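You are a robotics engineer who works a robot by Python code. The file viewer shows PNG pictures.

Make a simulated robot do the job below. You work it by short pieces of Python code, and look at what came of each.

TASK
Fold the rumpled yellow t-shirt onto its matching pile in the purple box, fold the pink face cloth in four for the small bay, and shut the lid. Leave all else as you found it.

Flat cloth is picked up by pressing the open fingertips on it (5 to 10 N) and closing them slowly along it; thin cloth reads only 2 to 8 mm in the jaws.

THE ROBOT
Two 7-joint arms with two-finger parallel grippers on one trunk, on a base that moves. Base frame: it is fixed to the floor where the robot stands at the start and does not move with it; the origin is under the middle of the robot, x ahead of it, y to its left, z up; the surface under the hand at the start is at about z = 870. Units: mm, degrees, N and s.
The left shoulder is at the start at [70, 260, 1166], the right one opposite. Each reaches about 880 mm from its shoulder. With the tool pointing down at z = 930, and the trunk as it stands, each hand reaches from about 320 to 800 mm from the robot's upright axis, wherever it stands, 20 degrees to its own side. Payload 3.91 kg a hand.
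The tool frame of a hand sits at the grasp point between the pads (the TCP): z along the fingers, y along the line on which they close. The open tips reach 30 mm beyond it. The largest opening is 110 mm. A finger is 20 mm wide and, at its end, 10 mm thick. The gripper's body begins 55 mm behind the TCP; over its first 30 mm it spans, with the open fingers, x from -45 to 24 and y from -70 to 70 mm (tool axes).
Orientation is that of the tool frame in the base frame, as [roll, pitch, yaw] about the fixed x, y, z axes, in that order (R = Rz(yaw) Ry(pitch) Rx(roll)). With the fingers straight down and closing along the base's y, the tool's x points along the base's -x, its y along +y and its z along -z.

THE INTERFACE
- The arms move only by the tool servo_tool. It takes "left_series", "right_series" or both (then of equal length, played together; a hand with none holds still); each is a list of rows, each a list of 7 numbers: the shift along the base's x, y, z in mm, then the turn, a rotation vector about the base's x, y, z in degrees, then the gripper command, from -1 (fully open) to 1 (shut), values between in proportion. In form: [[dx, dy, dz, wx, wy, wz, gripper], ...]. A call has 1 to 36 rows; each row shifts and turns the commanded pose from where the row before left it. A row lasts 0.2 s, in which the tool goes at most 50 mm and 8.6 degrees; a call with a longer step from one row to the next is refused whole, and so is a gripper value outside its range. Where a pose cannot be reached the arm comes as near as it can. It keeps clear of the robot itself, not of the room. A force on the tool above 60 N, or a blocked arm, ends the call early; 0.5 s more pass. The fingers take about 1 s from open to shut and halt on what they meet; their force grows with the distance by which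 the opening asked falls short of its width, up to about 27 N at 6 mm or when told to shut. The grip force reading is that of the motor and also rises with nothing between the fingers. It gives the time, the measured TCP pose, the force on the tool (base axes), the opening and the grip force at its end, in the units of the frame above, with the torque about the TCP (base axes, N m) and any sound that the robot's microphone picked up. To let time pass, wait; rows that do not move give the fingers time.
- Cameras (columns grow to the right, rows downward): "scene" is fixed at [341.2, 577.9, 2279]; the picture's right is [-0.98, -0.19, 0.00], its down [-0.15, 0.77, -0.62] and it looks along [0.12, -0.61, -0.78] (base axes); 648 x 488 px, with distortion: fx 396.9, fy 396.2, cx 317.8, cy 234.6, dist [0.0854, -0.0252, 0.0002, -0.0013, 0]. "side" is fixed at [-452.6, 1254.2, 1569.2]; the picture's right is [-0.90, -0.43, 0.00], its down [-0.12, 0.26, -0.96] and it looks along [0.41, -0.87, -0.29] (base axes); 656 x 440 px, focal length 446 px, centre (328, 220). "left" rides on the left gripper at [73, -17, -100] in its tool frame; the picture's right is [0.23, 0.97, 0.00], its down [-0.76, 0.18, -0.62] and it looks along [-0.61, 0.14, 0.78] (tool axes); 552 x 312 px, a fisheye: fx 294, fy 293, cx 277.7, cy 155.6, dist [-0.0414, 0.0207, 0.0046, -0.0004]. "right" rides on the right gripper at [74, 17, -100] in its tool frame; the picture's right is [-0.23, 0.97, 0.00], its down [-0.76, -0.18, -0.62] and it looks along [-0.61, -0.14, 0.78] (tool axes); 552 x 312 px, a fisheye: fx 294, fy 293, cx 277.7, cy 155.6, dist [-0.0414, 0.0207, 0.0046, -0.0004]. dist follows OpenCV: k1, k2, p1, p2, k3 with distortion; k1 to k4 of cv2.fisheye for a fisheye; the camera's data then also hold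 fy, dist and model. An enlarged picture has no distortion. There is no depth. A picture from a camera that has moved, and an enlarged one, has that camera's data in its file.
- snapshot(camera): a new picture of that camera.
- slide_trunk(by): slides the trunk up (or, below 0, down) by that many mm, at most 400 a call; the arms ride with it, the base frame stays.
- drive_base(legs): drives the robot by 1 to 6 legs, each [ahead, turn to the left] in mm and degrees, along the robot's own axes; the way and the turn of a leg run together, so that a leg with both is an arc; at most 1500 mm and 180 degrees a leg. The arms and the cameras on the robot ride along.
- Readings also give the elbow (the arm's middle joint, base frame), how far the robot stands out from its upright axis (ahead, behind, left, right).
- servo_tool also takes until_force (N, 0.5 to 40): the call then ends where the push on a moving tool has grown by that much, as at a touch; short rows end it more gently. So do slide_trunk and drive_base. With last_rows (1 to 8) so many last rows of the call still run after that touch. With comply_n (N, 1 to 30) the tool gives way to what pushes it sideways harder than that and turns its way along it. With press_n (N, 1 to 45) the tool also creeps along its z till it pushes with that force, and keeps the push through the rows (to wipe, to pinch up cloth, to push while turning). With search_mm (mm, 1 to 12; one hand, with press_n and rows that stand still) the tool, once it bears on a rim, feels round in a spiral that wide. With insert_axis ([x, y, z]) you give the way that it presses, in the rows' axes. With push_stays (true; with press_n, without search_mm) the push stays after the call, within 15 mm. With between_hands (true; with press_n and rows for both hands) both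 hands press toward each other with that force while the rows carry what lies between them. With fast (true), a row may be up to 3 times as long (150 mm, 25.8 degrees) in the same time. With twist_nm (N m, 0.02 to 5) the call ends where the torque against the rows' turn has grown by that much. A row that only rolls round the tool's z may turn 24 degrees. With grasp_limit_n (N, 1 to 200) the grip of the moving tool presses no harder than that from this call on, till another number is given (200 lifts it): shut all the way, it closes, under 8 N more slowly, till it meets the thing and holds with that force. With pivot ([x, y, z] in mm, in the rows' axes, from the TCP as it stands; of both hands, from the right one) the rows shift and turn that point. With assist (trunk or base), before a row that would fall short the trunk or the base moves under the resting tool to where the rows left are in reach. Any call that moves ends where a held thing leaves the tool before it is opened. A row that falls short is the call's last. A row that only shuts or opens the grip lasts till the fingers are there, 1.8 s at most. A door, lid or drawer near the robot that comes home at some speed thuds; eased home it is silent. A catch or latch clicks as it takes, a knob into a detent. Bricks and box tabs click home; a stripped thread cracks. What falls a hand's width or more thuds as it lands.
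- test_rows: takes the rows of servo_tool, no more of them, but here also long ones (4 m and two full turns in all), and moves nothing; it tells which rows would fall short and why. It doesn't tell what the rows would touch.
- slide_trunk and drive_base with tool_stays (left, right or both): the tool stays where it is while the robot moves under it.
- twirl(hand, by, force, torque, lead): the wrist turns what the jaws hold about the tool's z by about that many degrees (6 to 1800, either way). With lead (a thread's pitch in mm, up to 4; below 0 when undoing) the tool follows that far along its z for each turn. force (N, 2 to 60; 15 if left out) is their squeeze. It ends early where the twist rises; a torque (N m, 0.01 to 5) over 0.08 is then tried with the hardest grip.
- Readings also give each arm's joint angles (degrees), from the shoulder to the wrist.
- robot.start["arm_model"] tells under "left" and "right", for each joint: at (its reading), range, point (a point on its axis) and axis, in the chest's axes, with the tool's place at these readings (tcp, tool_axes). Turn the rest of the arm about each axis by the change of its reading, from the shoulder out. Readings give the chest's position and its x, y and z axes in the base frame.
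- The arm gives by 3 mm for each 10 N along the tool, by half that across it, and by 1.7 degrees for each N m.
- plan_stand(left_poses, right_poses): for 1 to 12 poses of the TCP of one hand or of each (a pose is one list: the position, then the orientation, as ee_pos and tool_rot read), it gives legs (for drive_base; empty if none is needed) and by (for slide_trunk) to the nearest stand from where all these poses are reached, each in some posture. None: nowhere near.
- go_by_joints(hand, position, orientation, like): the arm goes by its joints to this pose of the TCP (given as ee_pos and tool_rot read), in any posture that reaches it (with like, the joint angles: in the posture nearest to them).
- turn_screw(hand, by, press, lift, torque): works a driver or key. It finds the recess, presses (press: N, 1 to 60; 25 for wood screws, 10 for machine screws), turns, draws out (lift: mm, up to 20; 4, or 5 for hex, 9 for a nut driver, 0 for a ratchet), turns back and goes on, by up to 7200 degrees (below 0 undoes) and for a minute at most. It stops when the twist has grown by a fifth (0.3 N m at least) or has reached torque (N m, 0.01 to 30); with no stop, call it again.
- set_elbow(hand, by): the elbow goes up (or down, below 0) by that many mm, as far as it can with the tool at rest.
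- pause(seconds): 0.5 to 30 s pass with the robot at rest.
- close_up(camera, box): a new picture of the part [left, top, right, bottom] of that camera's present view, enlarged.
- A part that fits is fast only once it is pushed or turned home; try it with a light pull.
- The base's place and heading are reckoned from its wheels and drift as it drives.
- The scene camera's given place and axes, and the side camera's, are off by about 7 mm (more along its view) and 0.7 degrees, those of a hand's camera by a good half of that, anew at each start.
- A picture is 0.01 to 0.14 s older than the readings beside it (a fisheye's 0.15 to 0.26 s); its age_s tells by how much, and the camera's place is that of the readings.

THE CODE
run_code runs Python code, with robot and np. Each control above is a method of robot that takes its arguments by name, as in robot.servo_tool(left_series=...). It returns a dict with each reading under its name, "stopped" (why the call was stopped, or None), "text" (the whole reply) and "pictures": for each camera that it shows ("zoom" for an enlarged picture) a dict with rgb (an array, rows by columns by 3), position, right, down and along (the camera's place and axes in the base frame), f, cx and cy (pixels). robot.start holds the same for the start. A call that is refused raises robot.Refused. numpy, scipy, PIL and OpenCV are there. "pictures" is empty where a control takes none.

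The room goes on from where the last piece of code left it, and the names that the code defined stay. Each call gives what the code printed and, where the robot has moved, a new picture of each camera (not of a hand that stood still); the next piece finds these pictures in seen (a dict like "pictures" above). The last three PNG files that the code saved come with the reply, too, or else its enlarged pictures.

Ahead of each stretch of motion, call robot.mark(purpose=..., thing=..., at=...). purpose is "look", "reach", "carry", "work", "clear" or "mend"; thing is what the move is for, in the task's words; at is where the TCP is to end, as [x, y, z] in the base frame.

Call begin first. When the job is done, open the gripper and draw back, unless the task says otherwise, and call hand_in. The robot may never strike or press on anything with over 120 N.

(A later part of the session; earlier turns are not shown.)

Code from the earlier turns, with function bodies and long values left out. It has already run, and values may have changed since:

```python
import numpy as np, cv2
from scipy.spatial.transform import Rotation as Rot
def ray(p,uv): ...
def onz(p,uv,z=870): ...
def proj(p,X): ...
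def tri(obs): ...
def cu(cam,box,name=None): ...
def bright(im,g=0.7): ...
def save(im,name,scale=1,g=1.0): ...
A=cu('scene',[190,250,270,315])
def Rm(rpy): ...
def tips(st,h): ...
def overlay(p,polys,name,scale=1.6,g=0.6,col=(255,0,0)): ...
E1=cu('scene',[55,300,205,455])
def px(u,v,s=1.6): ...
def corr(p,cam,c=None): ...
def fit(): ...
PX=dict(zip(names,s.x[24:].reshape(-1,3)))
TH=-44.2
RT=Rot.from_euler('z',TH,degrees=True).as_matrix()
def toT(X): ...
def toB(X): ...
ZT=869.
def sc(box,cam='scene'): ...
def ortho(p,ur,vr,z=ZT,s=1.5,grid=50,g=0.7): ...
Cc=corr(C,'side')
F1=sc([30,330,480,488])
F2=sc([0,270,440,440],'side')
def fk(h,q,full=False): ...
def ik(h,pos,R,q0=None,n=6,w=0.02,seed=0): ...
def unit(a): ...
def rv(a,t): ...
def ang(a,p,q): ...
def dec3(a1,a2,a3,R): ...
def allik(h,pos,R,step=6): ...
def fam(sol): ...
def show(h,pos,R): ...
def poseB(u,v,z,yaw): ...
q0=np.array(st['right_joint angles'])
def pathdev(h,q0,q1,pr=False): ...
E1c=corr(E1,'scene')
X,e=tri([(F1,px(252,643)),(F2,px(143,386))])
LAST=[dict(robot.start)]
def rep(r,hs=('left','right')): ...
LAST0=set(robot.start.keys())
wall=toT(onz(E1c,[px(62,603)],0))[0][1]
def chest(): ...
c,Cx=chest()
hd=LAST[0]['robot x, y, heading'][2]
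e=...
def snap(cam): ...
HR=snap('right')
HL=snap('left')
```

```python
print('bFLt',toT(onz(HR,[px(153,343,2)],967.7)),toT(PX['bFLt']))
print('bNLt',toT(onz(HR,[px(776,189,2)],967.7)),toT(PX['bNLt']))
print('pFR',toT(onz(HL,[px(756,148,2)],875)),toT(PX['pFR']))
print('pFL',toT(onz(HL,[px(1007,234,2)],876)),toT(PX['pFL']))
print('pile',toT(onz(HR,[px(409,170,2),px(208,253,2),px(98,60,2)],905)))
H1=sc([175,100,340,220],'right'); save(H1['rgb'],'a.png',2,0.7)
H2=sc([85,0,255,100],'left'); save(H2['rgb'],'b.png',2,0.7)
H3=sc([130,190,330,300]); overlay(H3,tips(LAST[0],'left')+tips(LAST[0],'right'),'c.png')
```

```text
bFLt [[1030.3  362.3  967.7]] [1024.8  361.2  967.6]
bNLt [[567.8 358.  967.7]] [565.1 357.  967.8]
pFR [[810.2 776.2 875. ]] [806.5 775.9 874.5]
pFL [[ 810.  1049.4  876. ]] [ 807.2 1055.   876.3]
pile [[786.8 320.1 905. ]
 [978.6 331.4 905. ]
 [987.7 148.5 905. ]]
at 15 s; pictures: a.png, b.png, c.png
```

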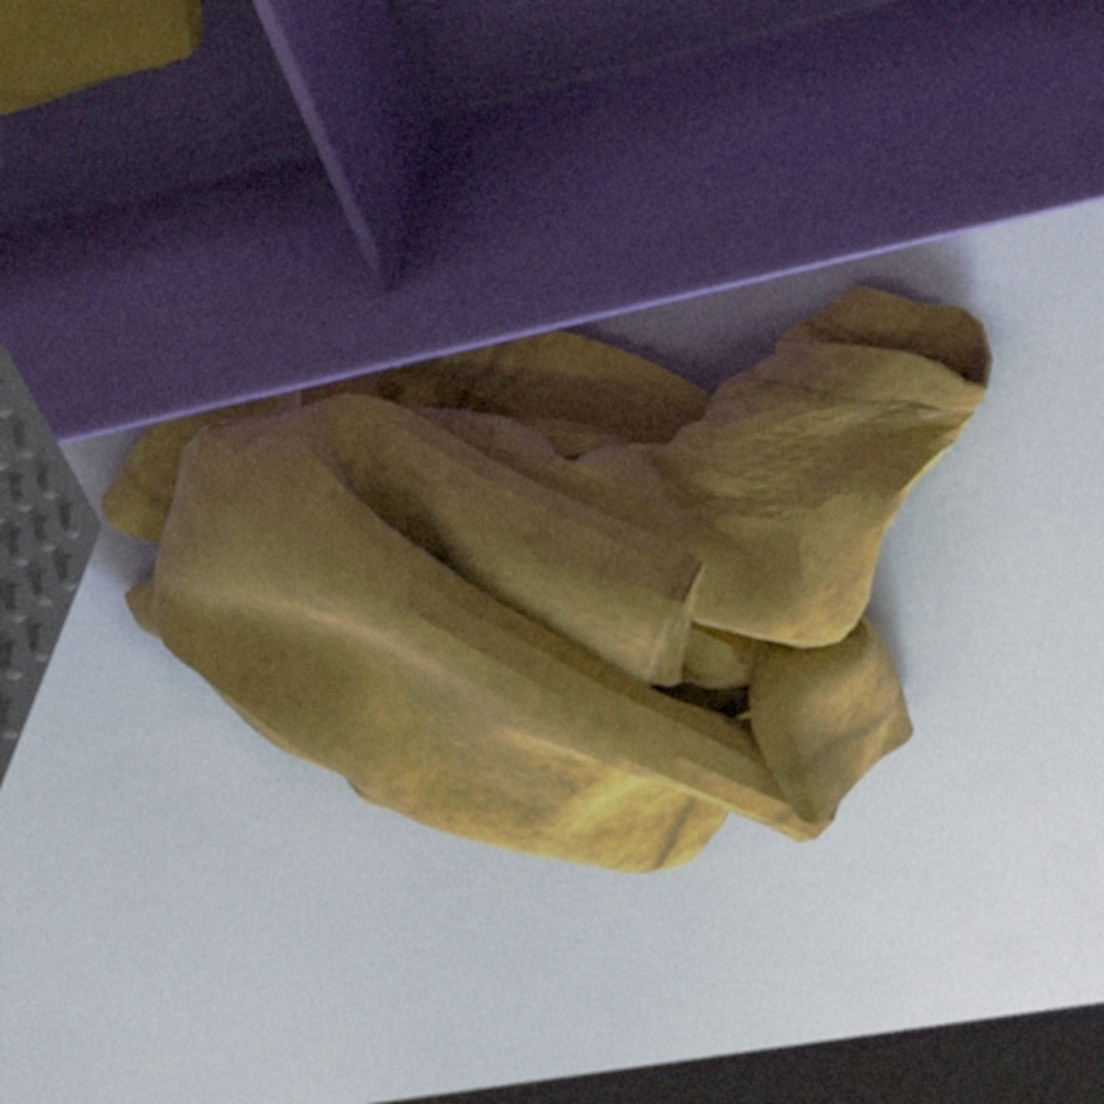

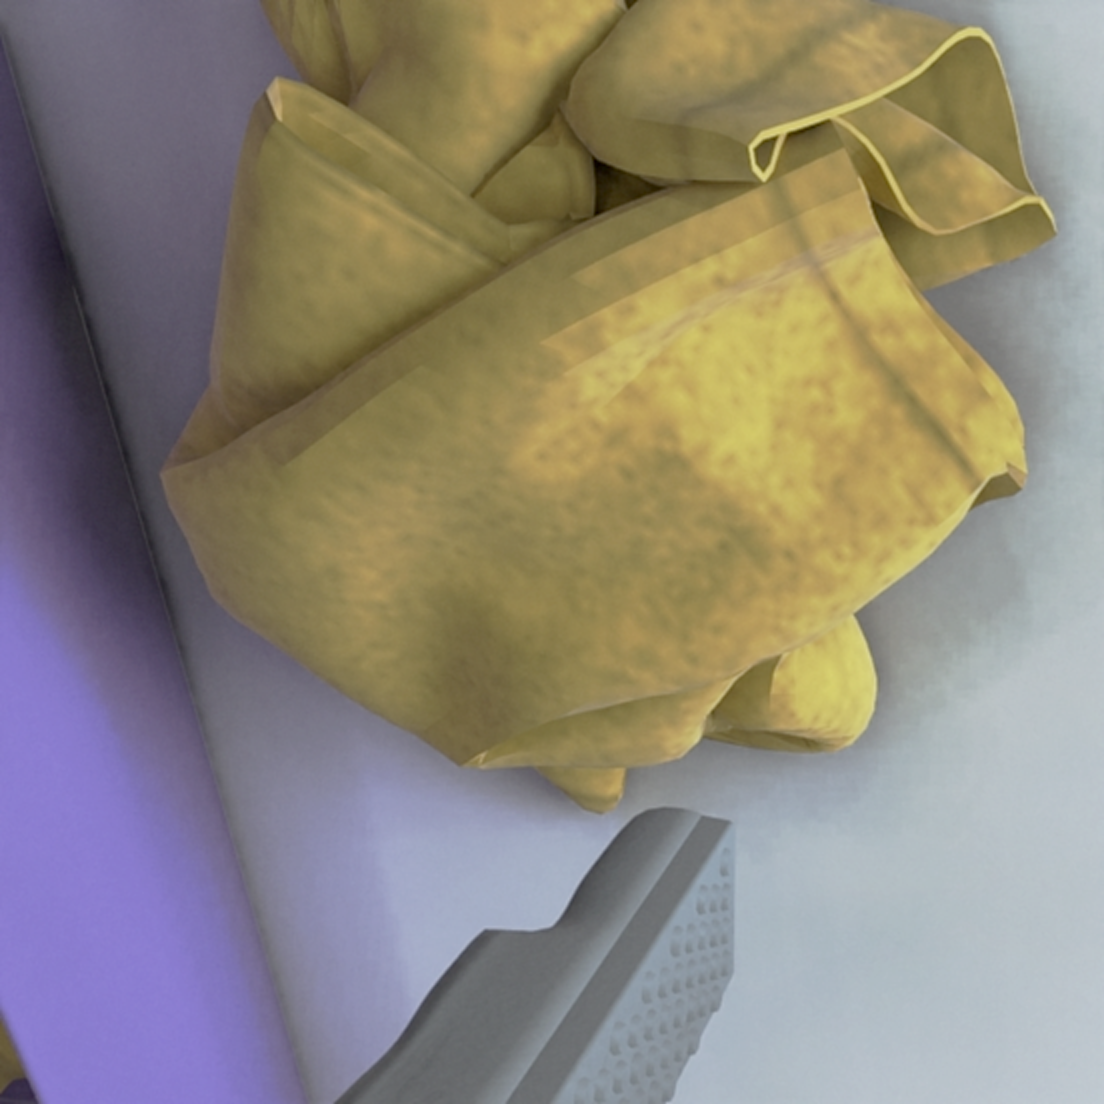

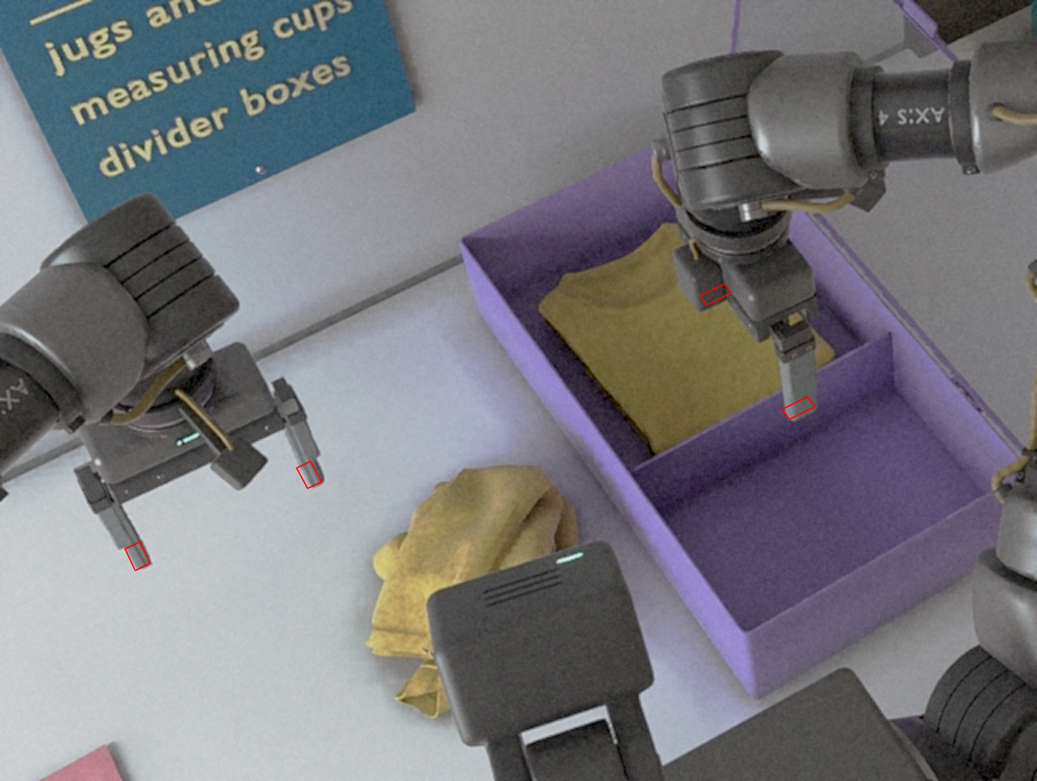

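```python
Ac=corr(A,'scene')
def p2(u,v): return px(u,v,2)
def T3(obs):
    X,e=tri(obs); return toT(X),e
print('cuff near-bottom',T3([(Ac,px(341,688)),(Cc,px(243,528)),(H2,p2(975,32))]))
print('cuff top',T3([(Ac,px(365,490)),(Cc,px(327,335)),(H2,p2(765,178))]))
print('cuff crease',T3([(Ac,px(252,642)),(Cc,px(195,490)),(H2,p2(1045,203))]))
print('mid loop tip',T3([(Ac,px(588,356)),(Cc,px(560,292)),(H2,p2(275,88))]),T3([(H1,p2(703,567)),(H2,p2(275,88))]))
print('band left',T3([(Ac,px(183,518)),(Cc,px(187,412)),(H2,p2(1025,470))]))
print('band right',T3([(Ac,px(312,528)),(Cc,px(273,365)),(H2,p2(848,152))]))
print('tab',T3([(Ac,px(748,513)),(Cc,px(657,493)),(H1,p2(860,287))]))
H4=sc([120,0,200,50],'left'); save(H4['rgb'],'a.png',2,0.7)
H5=sc([250,110,335,185],'right'); save(H5['rgb'],'b.png',2,0.55)
save(Ac['rgb'][60:450,100:500],'c.png',2.7,0.6)
```

```text
cuff near-bottom (array([691.7, 564.7, 871.6]), [2.1, 2.3, 2.4])
cuff top (array([718.9, 532. , 930.8]), [3.9, 2.7, 3.6])
cuff crease (array([717.9, 581.5, 879.2]), [1.0, 0.5, 0.7])
mid loop tip (array([721.6, 449. , 935.8]), [4.8, 3.7, 3.9]) (array([721.8, 451.1, 933.8]), [2.8, 2.8])
band left (array([767.3, 582.3, 891.8]), [2.4, 1.4, 2.2])
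band right (array([714.6, 550. , 925.8]), [0.5, 0.7, 1.2])
tab (array([672.2, 423.4, 874.3]), [2.1, 0.3, 2.1])
at 15 s; pictures: a.png, b.png, c.png
```

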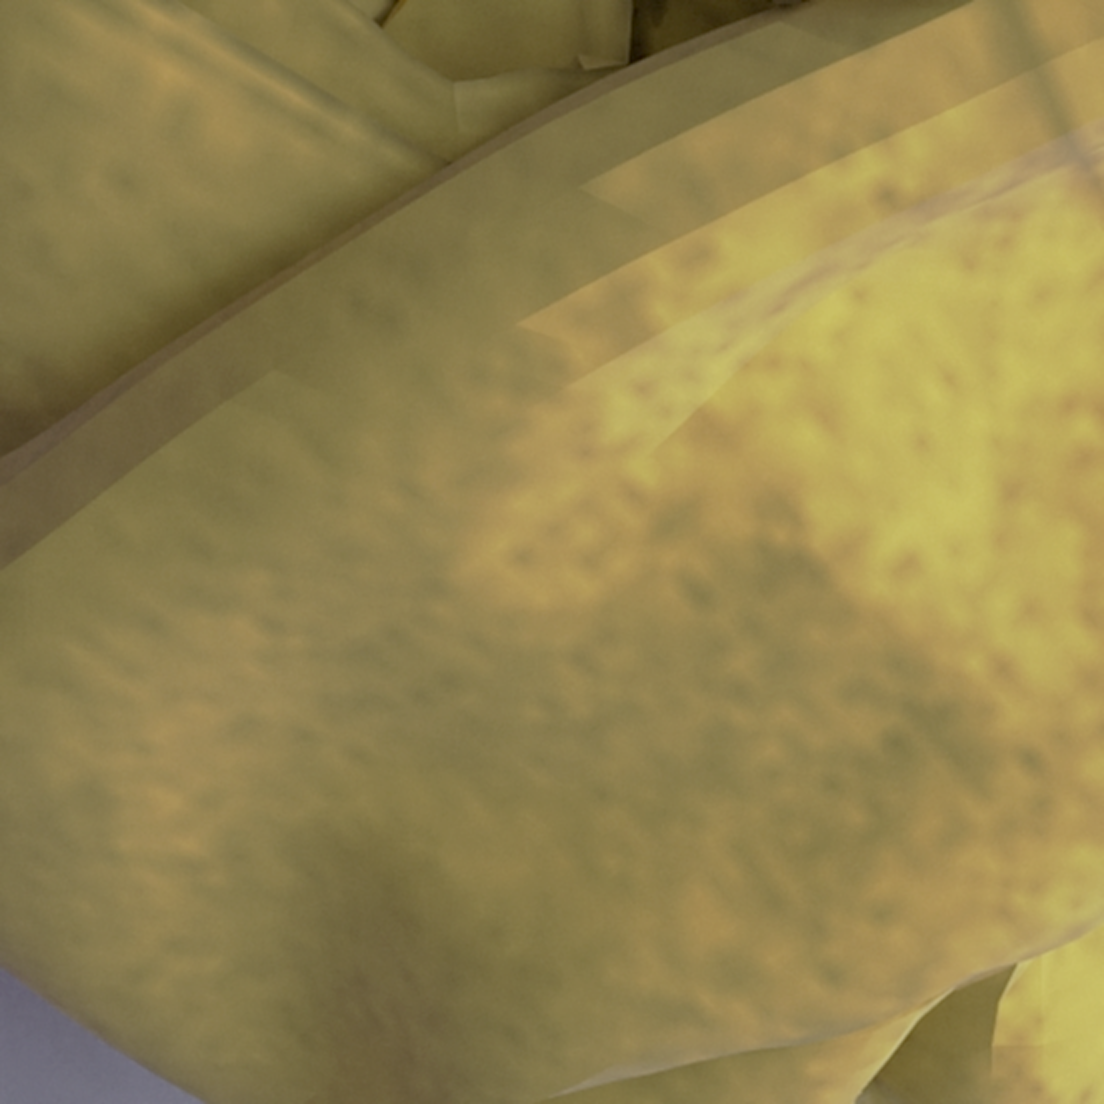

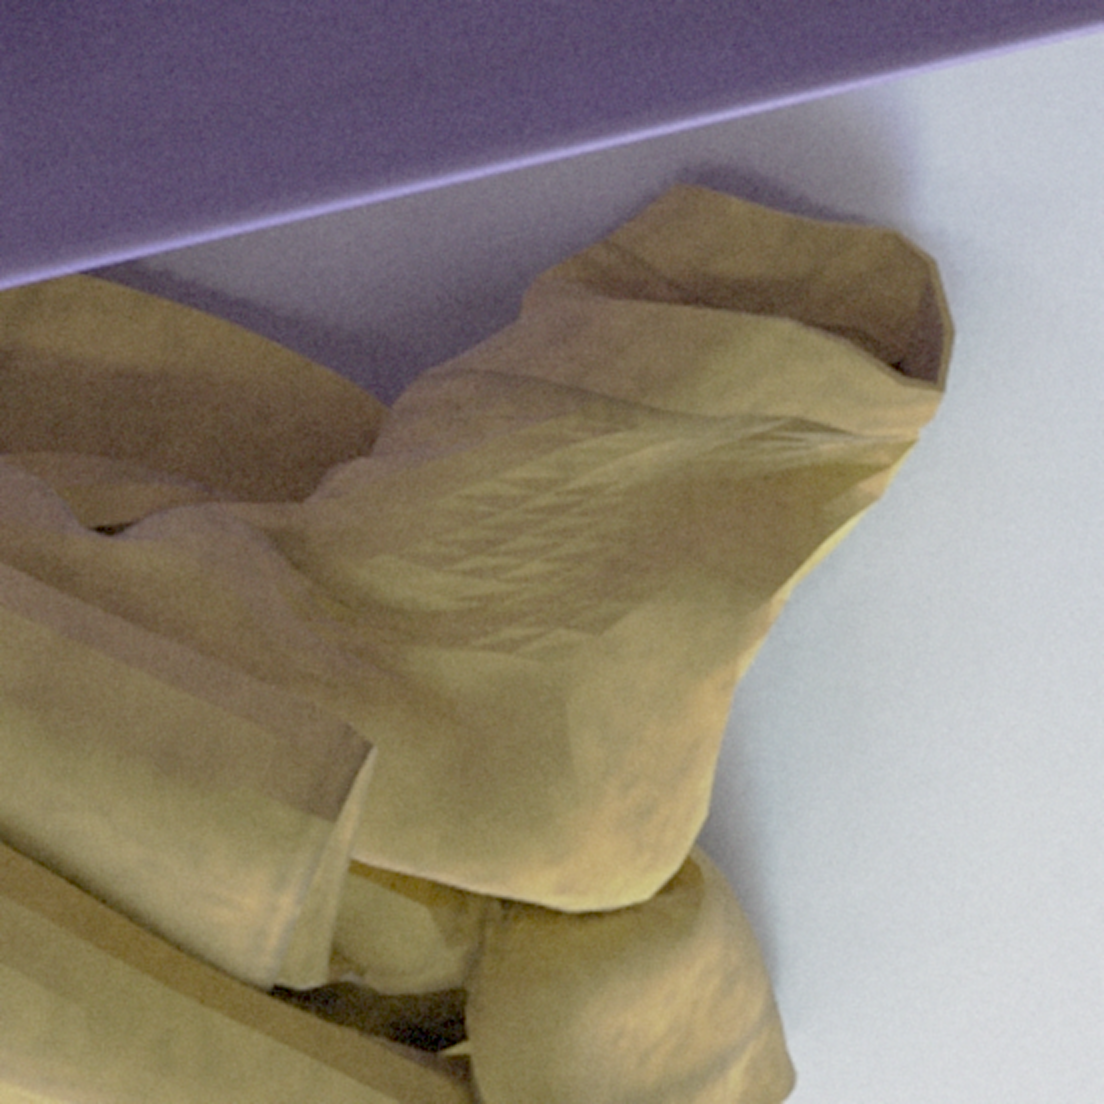

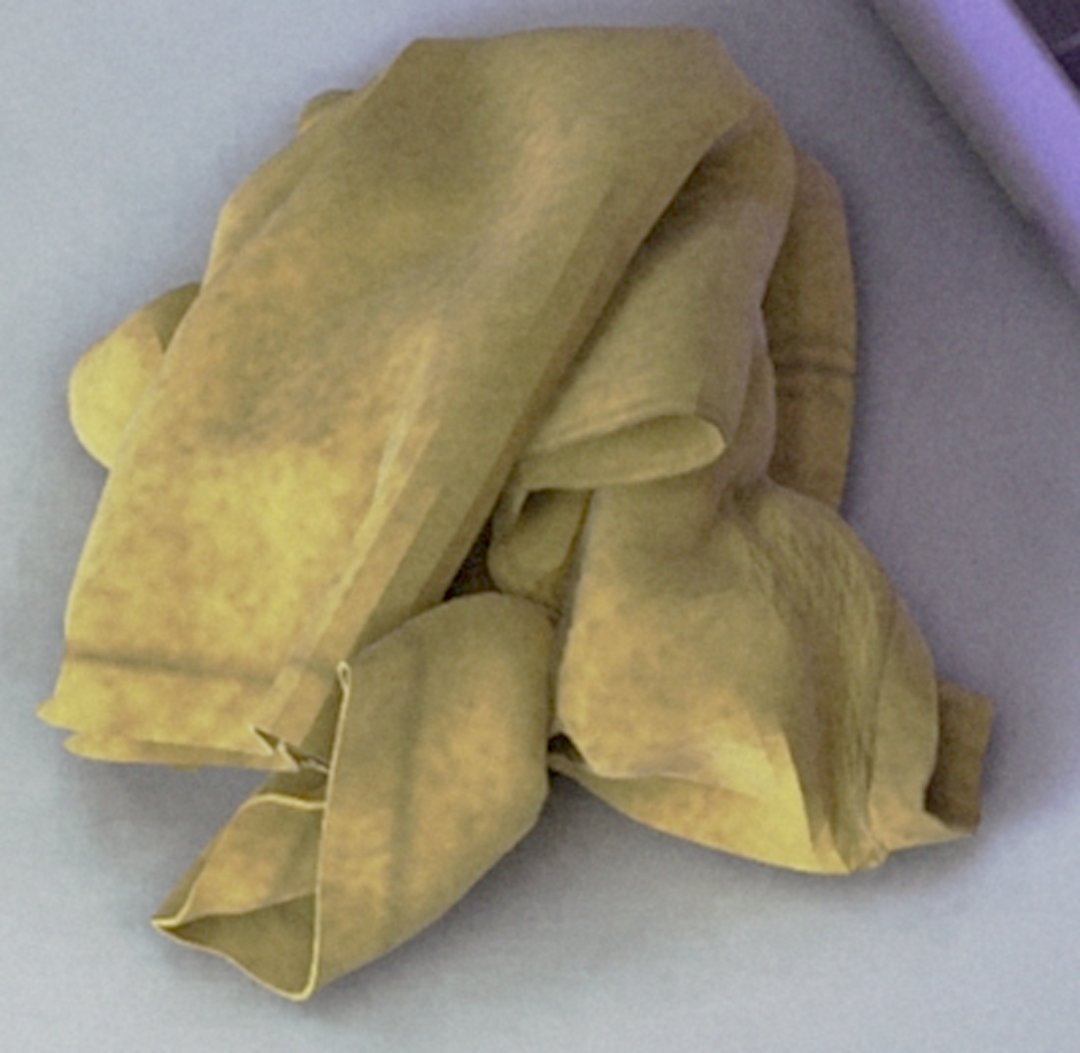

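```python
from scipy.interpolate import PchipInterpolator
from scipy.spatial.transform import Slerp
DR=np.array([2.5,0.,0.])   # reported T minus true T
def Rz(a): return Rot.from_euler('z',a,degrees=True).as_matrix()
def Rt(yaw,fwd=0,left=0):
    # tool down, tool x at yaw in T; fingers leaning toward +u by fwd, toward +v by left
    return Rot.from_rotvec([left,-fwd,0],degrees=True).as_matrix()@Rm([180,0,yaw])
GR={'left':-1.,'right':-1.}
def gw(w): return float(np.clip(1-2*w/110.,-1,1))
def cur(h):
    L=LAST[0]; return toT(L[h+'_ee_pos'])-DR, RT.T@Rm(L[h+'_tool_rot'])
def hc(p):
    q=dict(p); q['position']=p['position']-toB(DR); return q
def hsnap(h): return hc(snap(h))
def hz(h,box): return hc(sc(box,h))
def plan(W,step=35,rstep=7,ease=True,start=None,nmin=2):
    # W: hand -> list of (pos,R,grip); None keeps the former value
    D={}
    for h,w in W.items():
        p,R=cur(h) if start is None else start[h]; P=[p];Rs=[R];G=[GR[h]]
        for a,b,g in w:
            P.append(P[-1] if a is None else np.array(a,float));Rs.append(Rs[-1] if b is None else b);G.append(G[-1] if g is None else g)
        D[h]=(np.array(P),Rot.from_matrix(np.array(Rs)),np.array(G))
    cost=np.max([np.maximum(np.linalg.norm(np.diff(P,axis=0),axis=1)/step,np.degrees((R[1:]*R[:-1].inv()).magnitude())/rstep) for P,R,G in D.values()],axis=0)
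    s=np.r_[0,np.cumsum(np.maximum(cost,1e-3))]
    n=max(nmin,int(np.ceil(s[-1]+(1.5 if ease else 0))))
    while True:
        w=np.ones(n)
        if ease and n>=4: w[0]=w[-1]=.4; w[1]=w[-2]=.8
        t=np.minimum(np.r_[0,np.cumsum(w)]/w.sum()*s[-1],s[-1]); out={};ok=True;traj={}
        for h,(P,R,G) in D.items():
            X=PchipInterpolator(s,P)(t); Q=Slerp(s,R)(t); g=np.interp(t,s,G)[1:]
            dx=toB(np.diff(X,axis=0)); dw=toB((Q[1:]*Q[:-1].inv()).as_rotvec(degrees=True))
            if np.linalg.norm(dx,axis=1).max()>49 or np.linalg.norm(dw,axis=1).max()>8.5: ok=False
            out[h]=np.c_[dx,dw,g];traj[h]=(X,Q)
        if ok: break
        n+=1
    plan.traj=traj
    return out
def test(rows):
    n=len(next(iter(rows.values())))
    a={}
    for h,v in rows.items():
        if n>36:
            k=int(np.ceil(n/36));v2=[]
            for i in range(0,n,k):
                c=v[i:i+k];R=Rot.identity()
                for w in c[:,3:6]: R=Rot.from_rotvec(w,degrees=True)*R
                v2.append(np.r_[c[:,:3].sum(0),R.as_rotvec(degrees=True),c[-1,6]])
            v=np.array(v2)
        a[h+'_series']=v.tolist()
    t=robot.test_rows(**a)['text']; print('test',n,'rows:',t); return 'every row' in t and 'fall short' not in t
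def run(rows,**kw):
    n=len(next(iter(rows.values())))
    for i in range(0,n,36):
        r=robot.servo_tool(**{h+'_series':v[i:i+36].tolist() for h,v in rows.items()},**kw)
        for h,v in rows.items(): GR[h]=float(v[i:i+36][-1,6])
        LAST[0]={**LAST[0],**r}
        if r['stopped']: break
    rep(r,list(rows))
    tx=r['text'].split('\n')
    for l in tx:
        if l.split(':')[0] not in LAST0 and l.split(':')[0] not in r: print('  >',l)
    return r
def mark(purpose,thing,at): robot.mark(purpose=purpose,thing=thing,at=toB(np.array(at)+DR).round(1).tolist())
def go(W,step=35,rstep=7,check=True,**kw):
    rows=plan(W,step,rstep)
    if check and not test(rows): raise RuntimeError('not in reach')
    return run(rows,**kw)
print('N',T3([(Ac,px(672,610)),(Cc,px(560,524)),(hc(H5),p2(918,438))]))
print('blob top-left',T3([(Ac,px(497,535)),(Cc,px(432,440)),(hc(H5),p2(590,910))]))
print('seam end',onz(Ac,[px(490,545),px(560,585),px(620,605)],875)@RT)
rows=plan({'left':[((600,700,1110),Rt(115),-1)],'right':[((672,478,1060),Rt(45),gw(60))]});test(rows)
```

```text
N (array([650.4, 461.8, 876.9]), [0.3, 2.7, 2.9])
blob top-left (array([698.6, 501.4, 899.5]), [4.0, 4.5, 8.2])
seam end [[707.8 500.2 875. ]
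 [680.8 487.8 875. ]
 [662.7 474.8 875. ]]
test 22 rows: every row is in reach
at 15 s; pictures: scene, side
```

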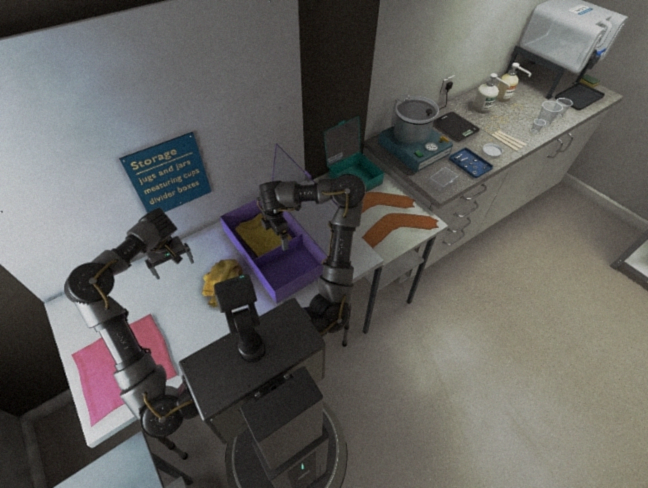

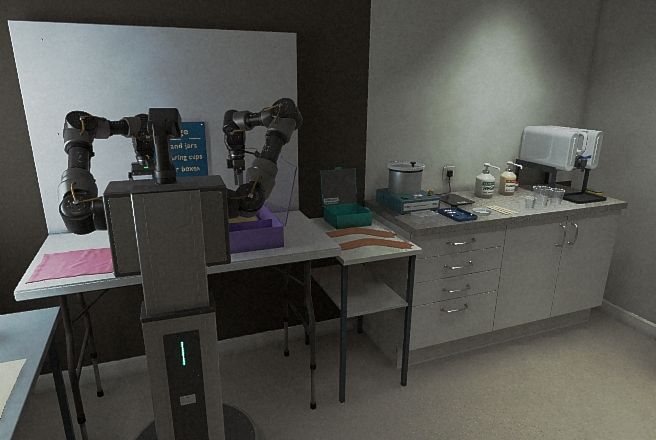

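```python
mark('reach','yellow t-shirt',(682,478,1040))
r=go({'left':[((620,740,1110),Rt(110),-1)],'right':[((682,478,1040),Rt(33),gw(56))]})
HL=hsnap('left');HR=hsnap('right')
def look(h,PT,half=60,name=None,scale=2,g=.7):
    p=hsnap(h) if h in('left','right') else snap(h)
    u,v=proj(p,toB(PT))[0]; H,Wd=p['rgb'].shape[:2]
    box=[max(0,u-half),max(0,v-half),min(Wd,u+half),min(H,v+half)]
    q=hz(h,box) if h in('left','right') else sc(box,h)
    if name: save(q['rgb'],name,scale,g)
    return q
K1=look('left',(690,490,885),50,'a.png');K2=look('right',(670,450,890),75,'b.png',g=.55)
```

```text
test 20 rows: every row is in reach
t 19.3 stopped None
  left T [ 621.9  739.4 1110.2] rpyT [-179.9   -0.2  110. ] w 109.9 gf 0.1 F [-0.1  0.3  0.1] q [139, 30, -108, 131, -67, 36, 124] E [ 553.  977. 1418.]
  right T [ 684.   477.  1040.1] rpyT [179.9  -0.1  33. ] w 55.7 gf 0.1 F [ 0.4  0.1 -0.1] q [133, 7, -123, 113, -49, 30, -20] E [ 587.  275. 1414.]
  base T [239.2 560.4] head -1.7 chest z 1165.9
   left joints allow a turn about the tool's z of [290.0, -40.0]
   right joints allow a turn about the tool's z of [190.0, -160.0]
at 19 s; pictures: scene, right, left, side, a.png, b.png
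```

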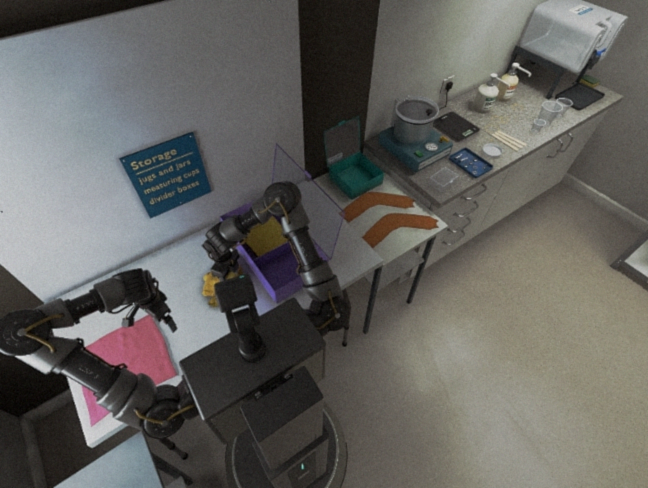

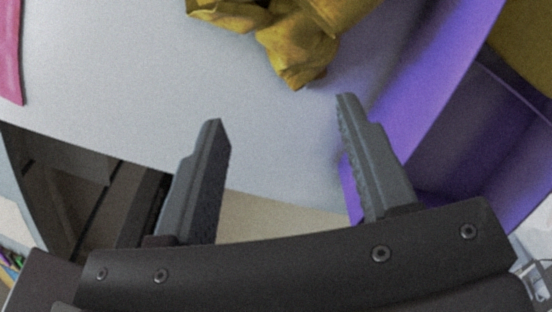

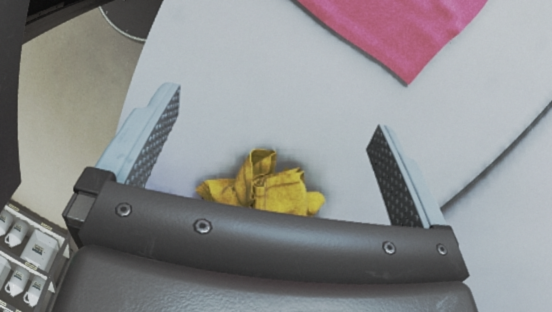

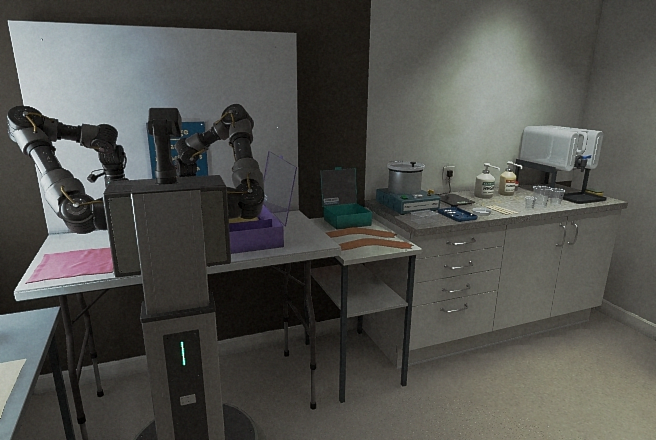

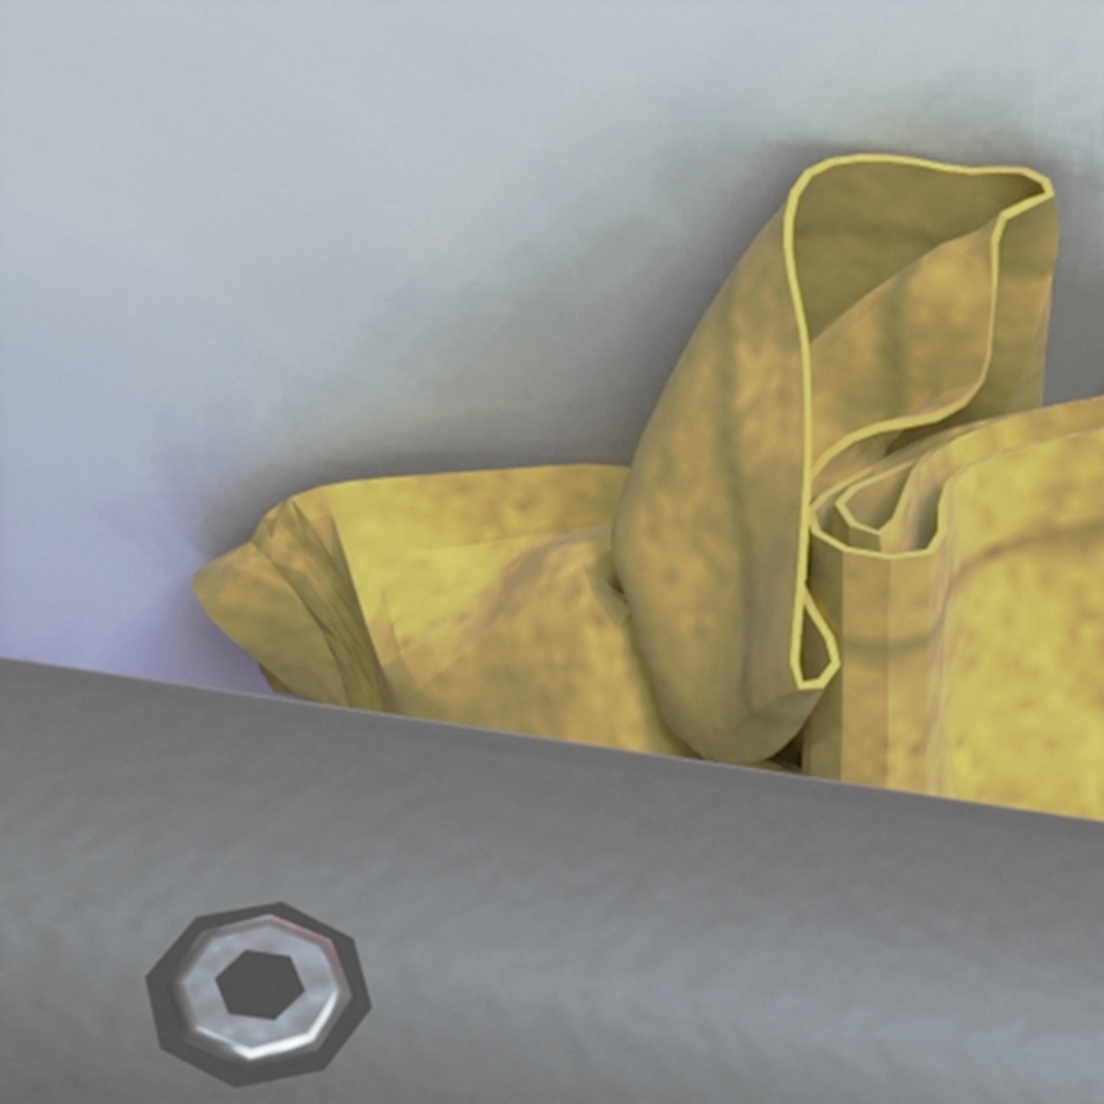

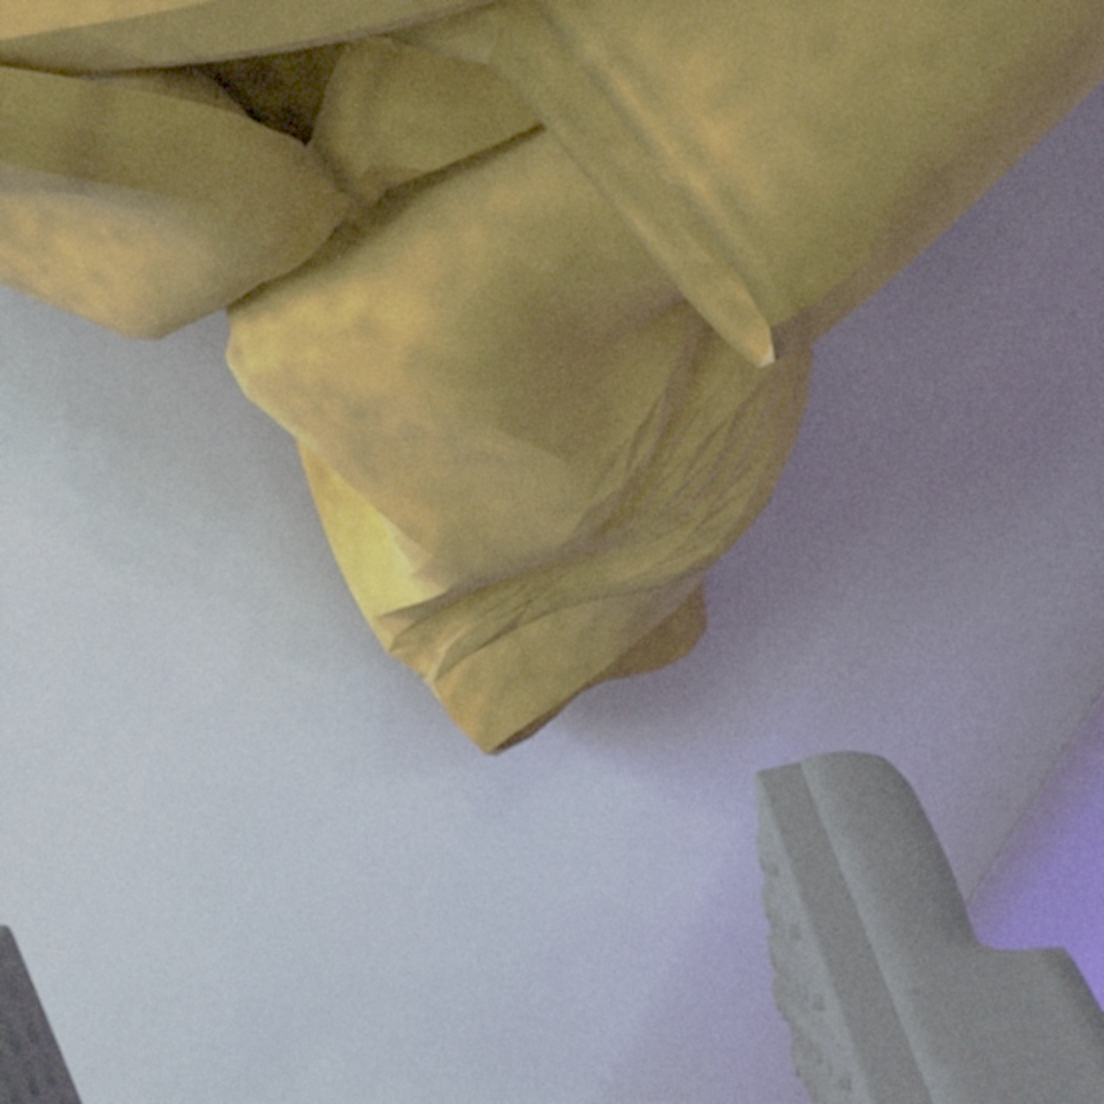

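```python
print(T3([(K1,p2(193,580)),(K2,p2(492,753))]),T3([(K1,p2(253,542)),(K2,p2(430,682))]))
print(toT(onz(K1,[p2(300,492),p2(340,483),p2(450,472),p2(590,464)],873)))
print(toT(onz(K2,[p2(390,650),p2(335,560),p2(300,450)],873)))
def tipsT(P,R,w):
    return [toB(np.array([np.array(P)+R@np.array([x,s*y,30]) for x,y in [(-10,w/2),(10,w/2),(10,w/2+10),(-10,w/2+10)]])) for s in(1,-1)]
Pg=np.array([682,481,ZT+31.]);Rg=Rt(30)
overlay(K2,tipsT(Pg,Rg,50)+tipsT(Pg+[0,0,35],Rg,50),'a.png',2);overlay(K1,tipsT(Pg,Rg,50),'b.png',2);
```

```text
(array([644.2, 444.1, 881.2]), [0.1, 0.1]) (array([649.8, 455.9, 879.3]), [1.0, 1.0])
[[652.3 462.6 873. ]
 [656.7 467.8 873. ]
 [670.  479.3 873. ]
 [687.3 492.6 873. ]]
[[650.9 462.8 873. ]
 [660.9 474.9 873. ]
 [673.9 484.6 873. ]]
at 19 s; pictures: a.png, b.png
```

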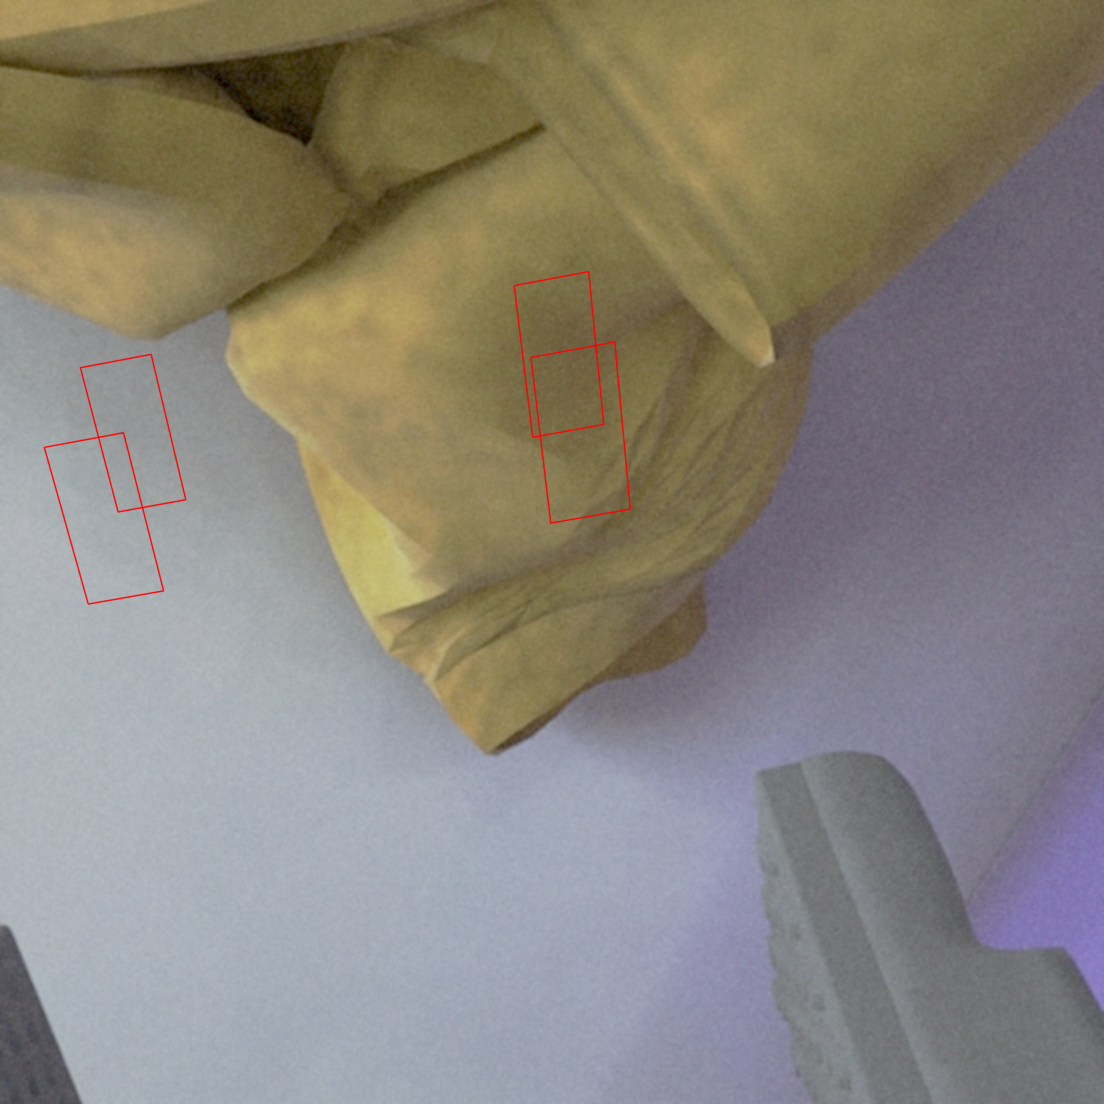

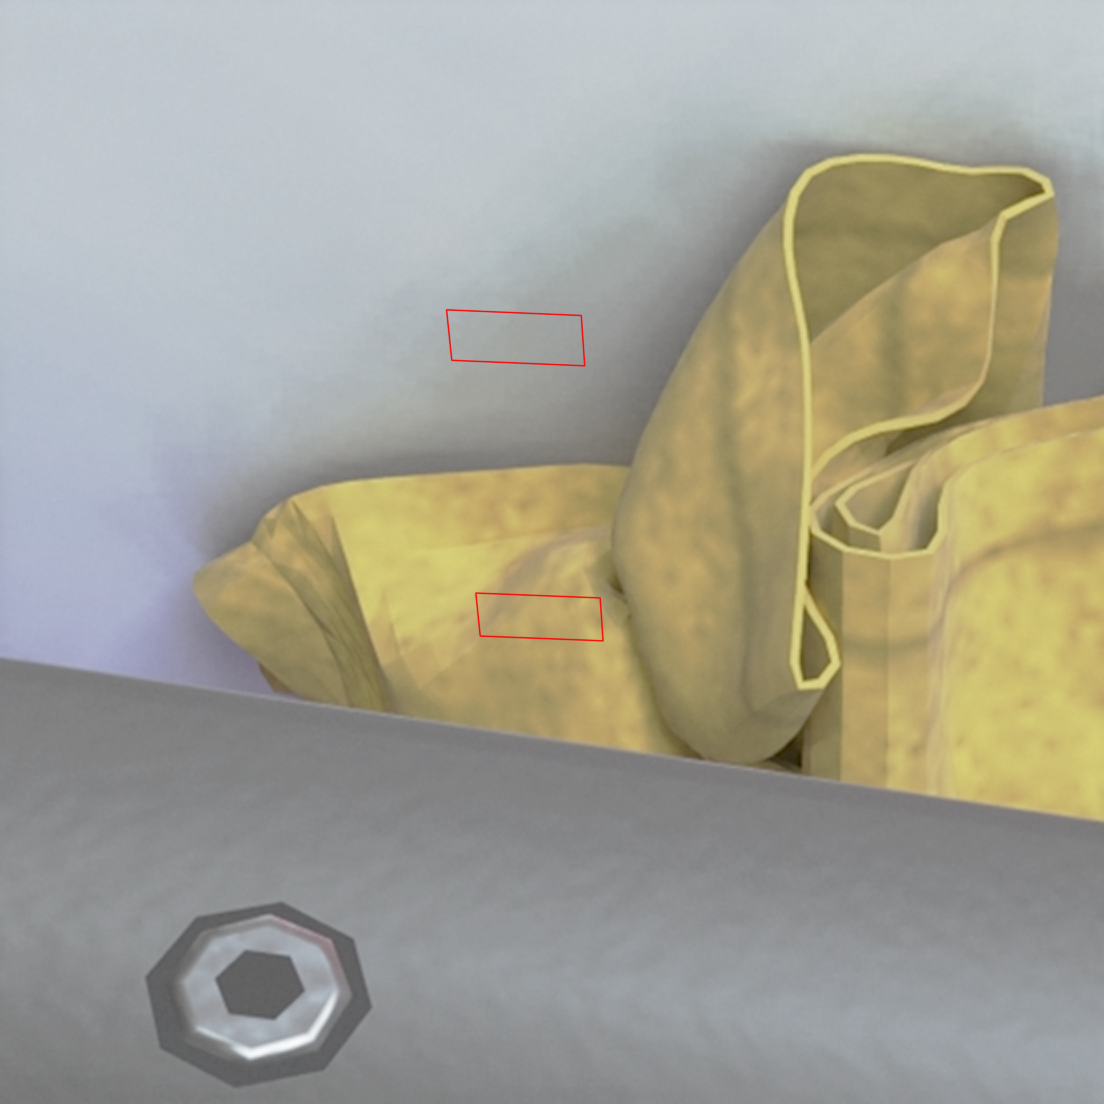

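```python
mark('reach','yellow t-shirt',(686,481,899))
r=go({'right':[((686,481,960),Rt(37),gw(46)),((686,481,912),None,None)]},step=25)
def touch(hs,dist=24,f=5,rowlen=2.):
    n=int(dist/rowlen)
    rows={}
    for h in hs:
        z=toB(cur(h)[1][:,2]); rows[h]=np.array([[0,0,-rowlen,0,0,0,GR[h]]]*n)
    return run(rows,until_force=f)
r=touch(['right'])
```

```text
test 7 rows: every row is in reach
t 21.1 stopped None
  right T [688.5 481.5 912.8] rpyT [179.8   0.2  37.1] w 46.8 gf 0.1 F [ 0.4 -0.   1.1] q [117, 3, -127, 112, -48, 13, -24] E [ 646.  295. 1321.]
  base T [239.2 560.4] head -1.7 chest z 1165.2
   right joints allow a turn about the tool's z of [200.0, -150.0]
t 22.9 stopped stopped in row 5 (right hand): the force on the tool changed by as much as was asked; the commanded pose now lies on the row's line, as far along as the tool got
  right T [688.9 481.7 909.4] rpyT [179.6   0.1  37.1] w 46.8 gf 0.3 F [ 0.2 -0.2  3. ] q [117, 3, -127, 112, -49, 13, -24] E [ 648.  296. 1319.]
  base T [239.2 560.4] head -1.7 chest z 1165.1
   right joints allow a turn about the tool's z of [200.0, -150.0]
   stopped in row 5 (right hand) the force on the tool changed by as much as was asked; the commanded pose now lies on the row's line, as far along as the tool got
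at 23 s; pictures: scene, right, side
```

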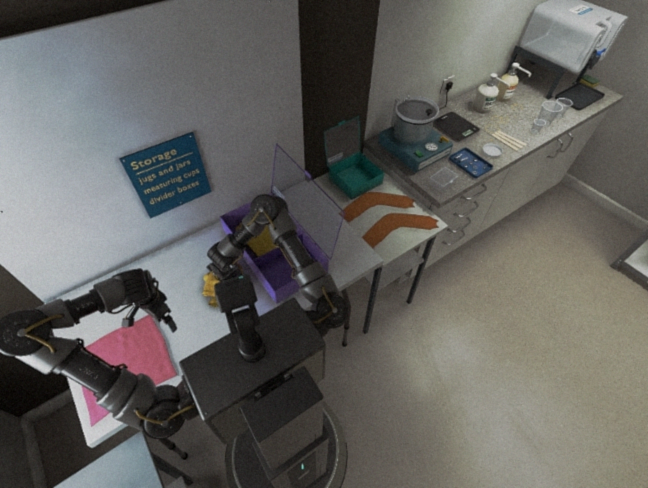

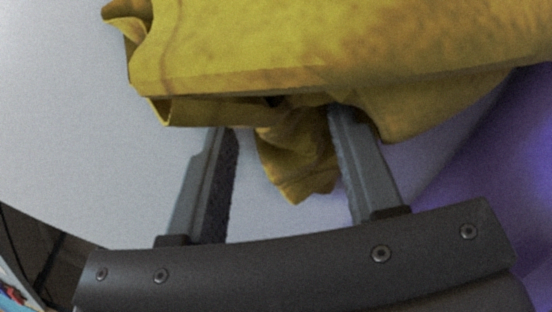

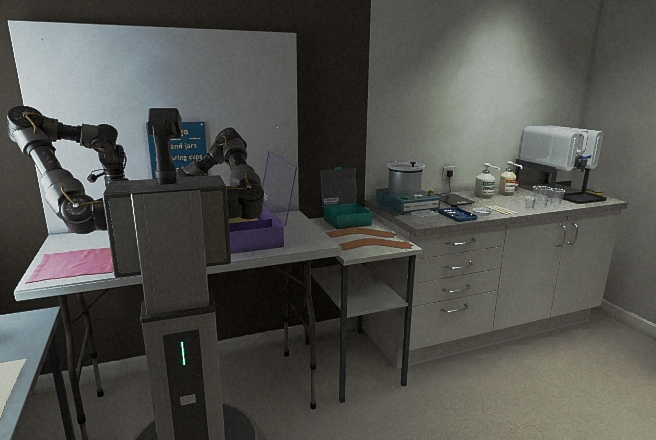

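```python
def pinch(hs,f=7,n=8,pre=3):
    rows={h:np.array([[0,0,0,0,0,0,g] for g in [GR[h]]*pre+list(np.linspace(GR[h],1,n+1)[1:])+[1,1]]) for h in hs}
    return run(rows,press_n=f)
mark('work','yellow t-shirt',(686,481,903))
r=pinch(['right'])
K3=look('left',(686,481,890),50,'a.png');K4=look('right',(686,481,880),70,'b.png',g=.55)
```

```text
t 31.5 stopped None
  right T [688.9 480.7 908.6] rpyT [180.    0.3  36.8] w 6.0 gf 8.7 F [ 0.1 -0.6  6.5] q [116, 3, -127, 112, -49, 13, -24] E [ 649.  294. 1317.]
  base T [239.2 560.4] head -1.7 chest z 1165.2
   left_mean force [0.02, 0.36, -0.19]
   right_mean force [-0.16, -0.89, 6.77]
   right joints allow a turn about the tool's z of [200.0, -150.0]
at 32 s; pictures: scene, right, side, a.png, b.png
```

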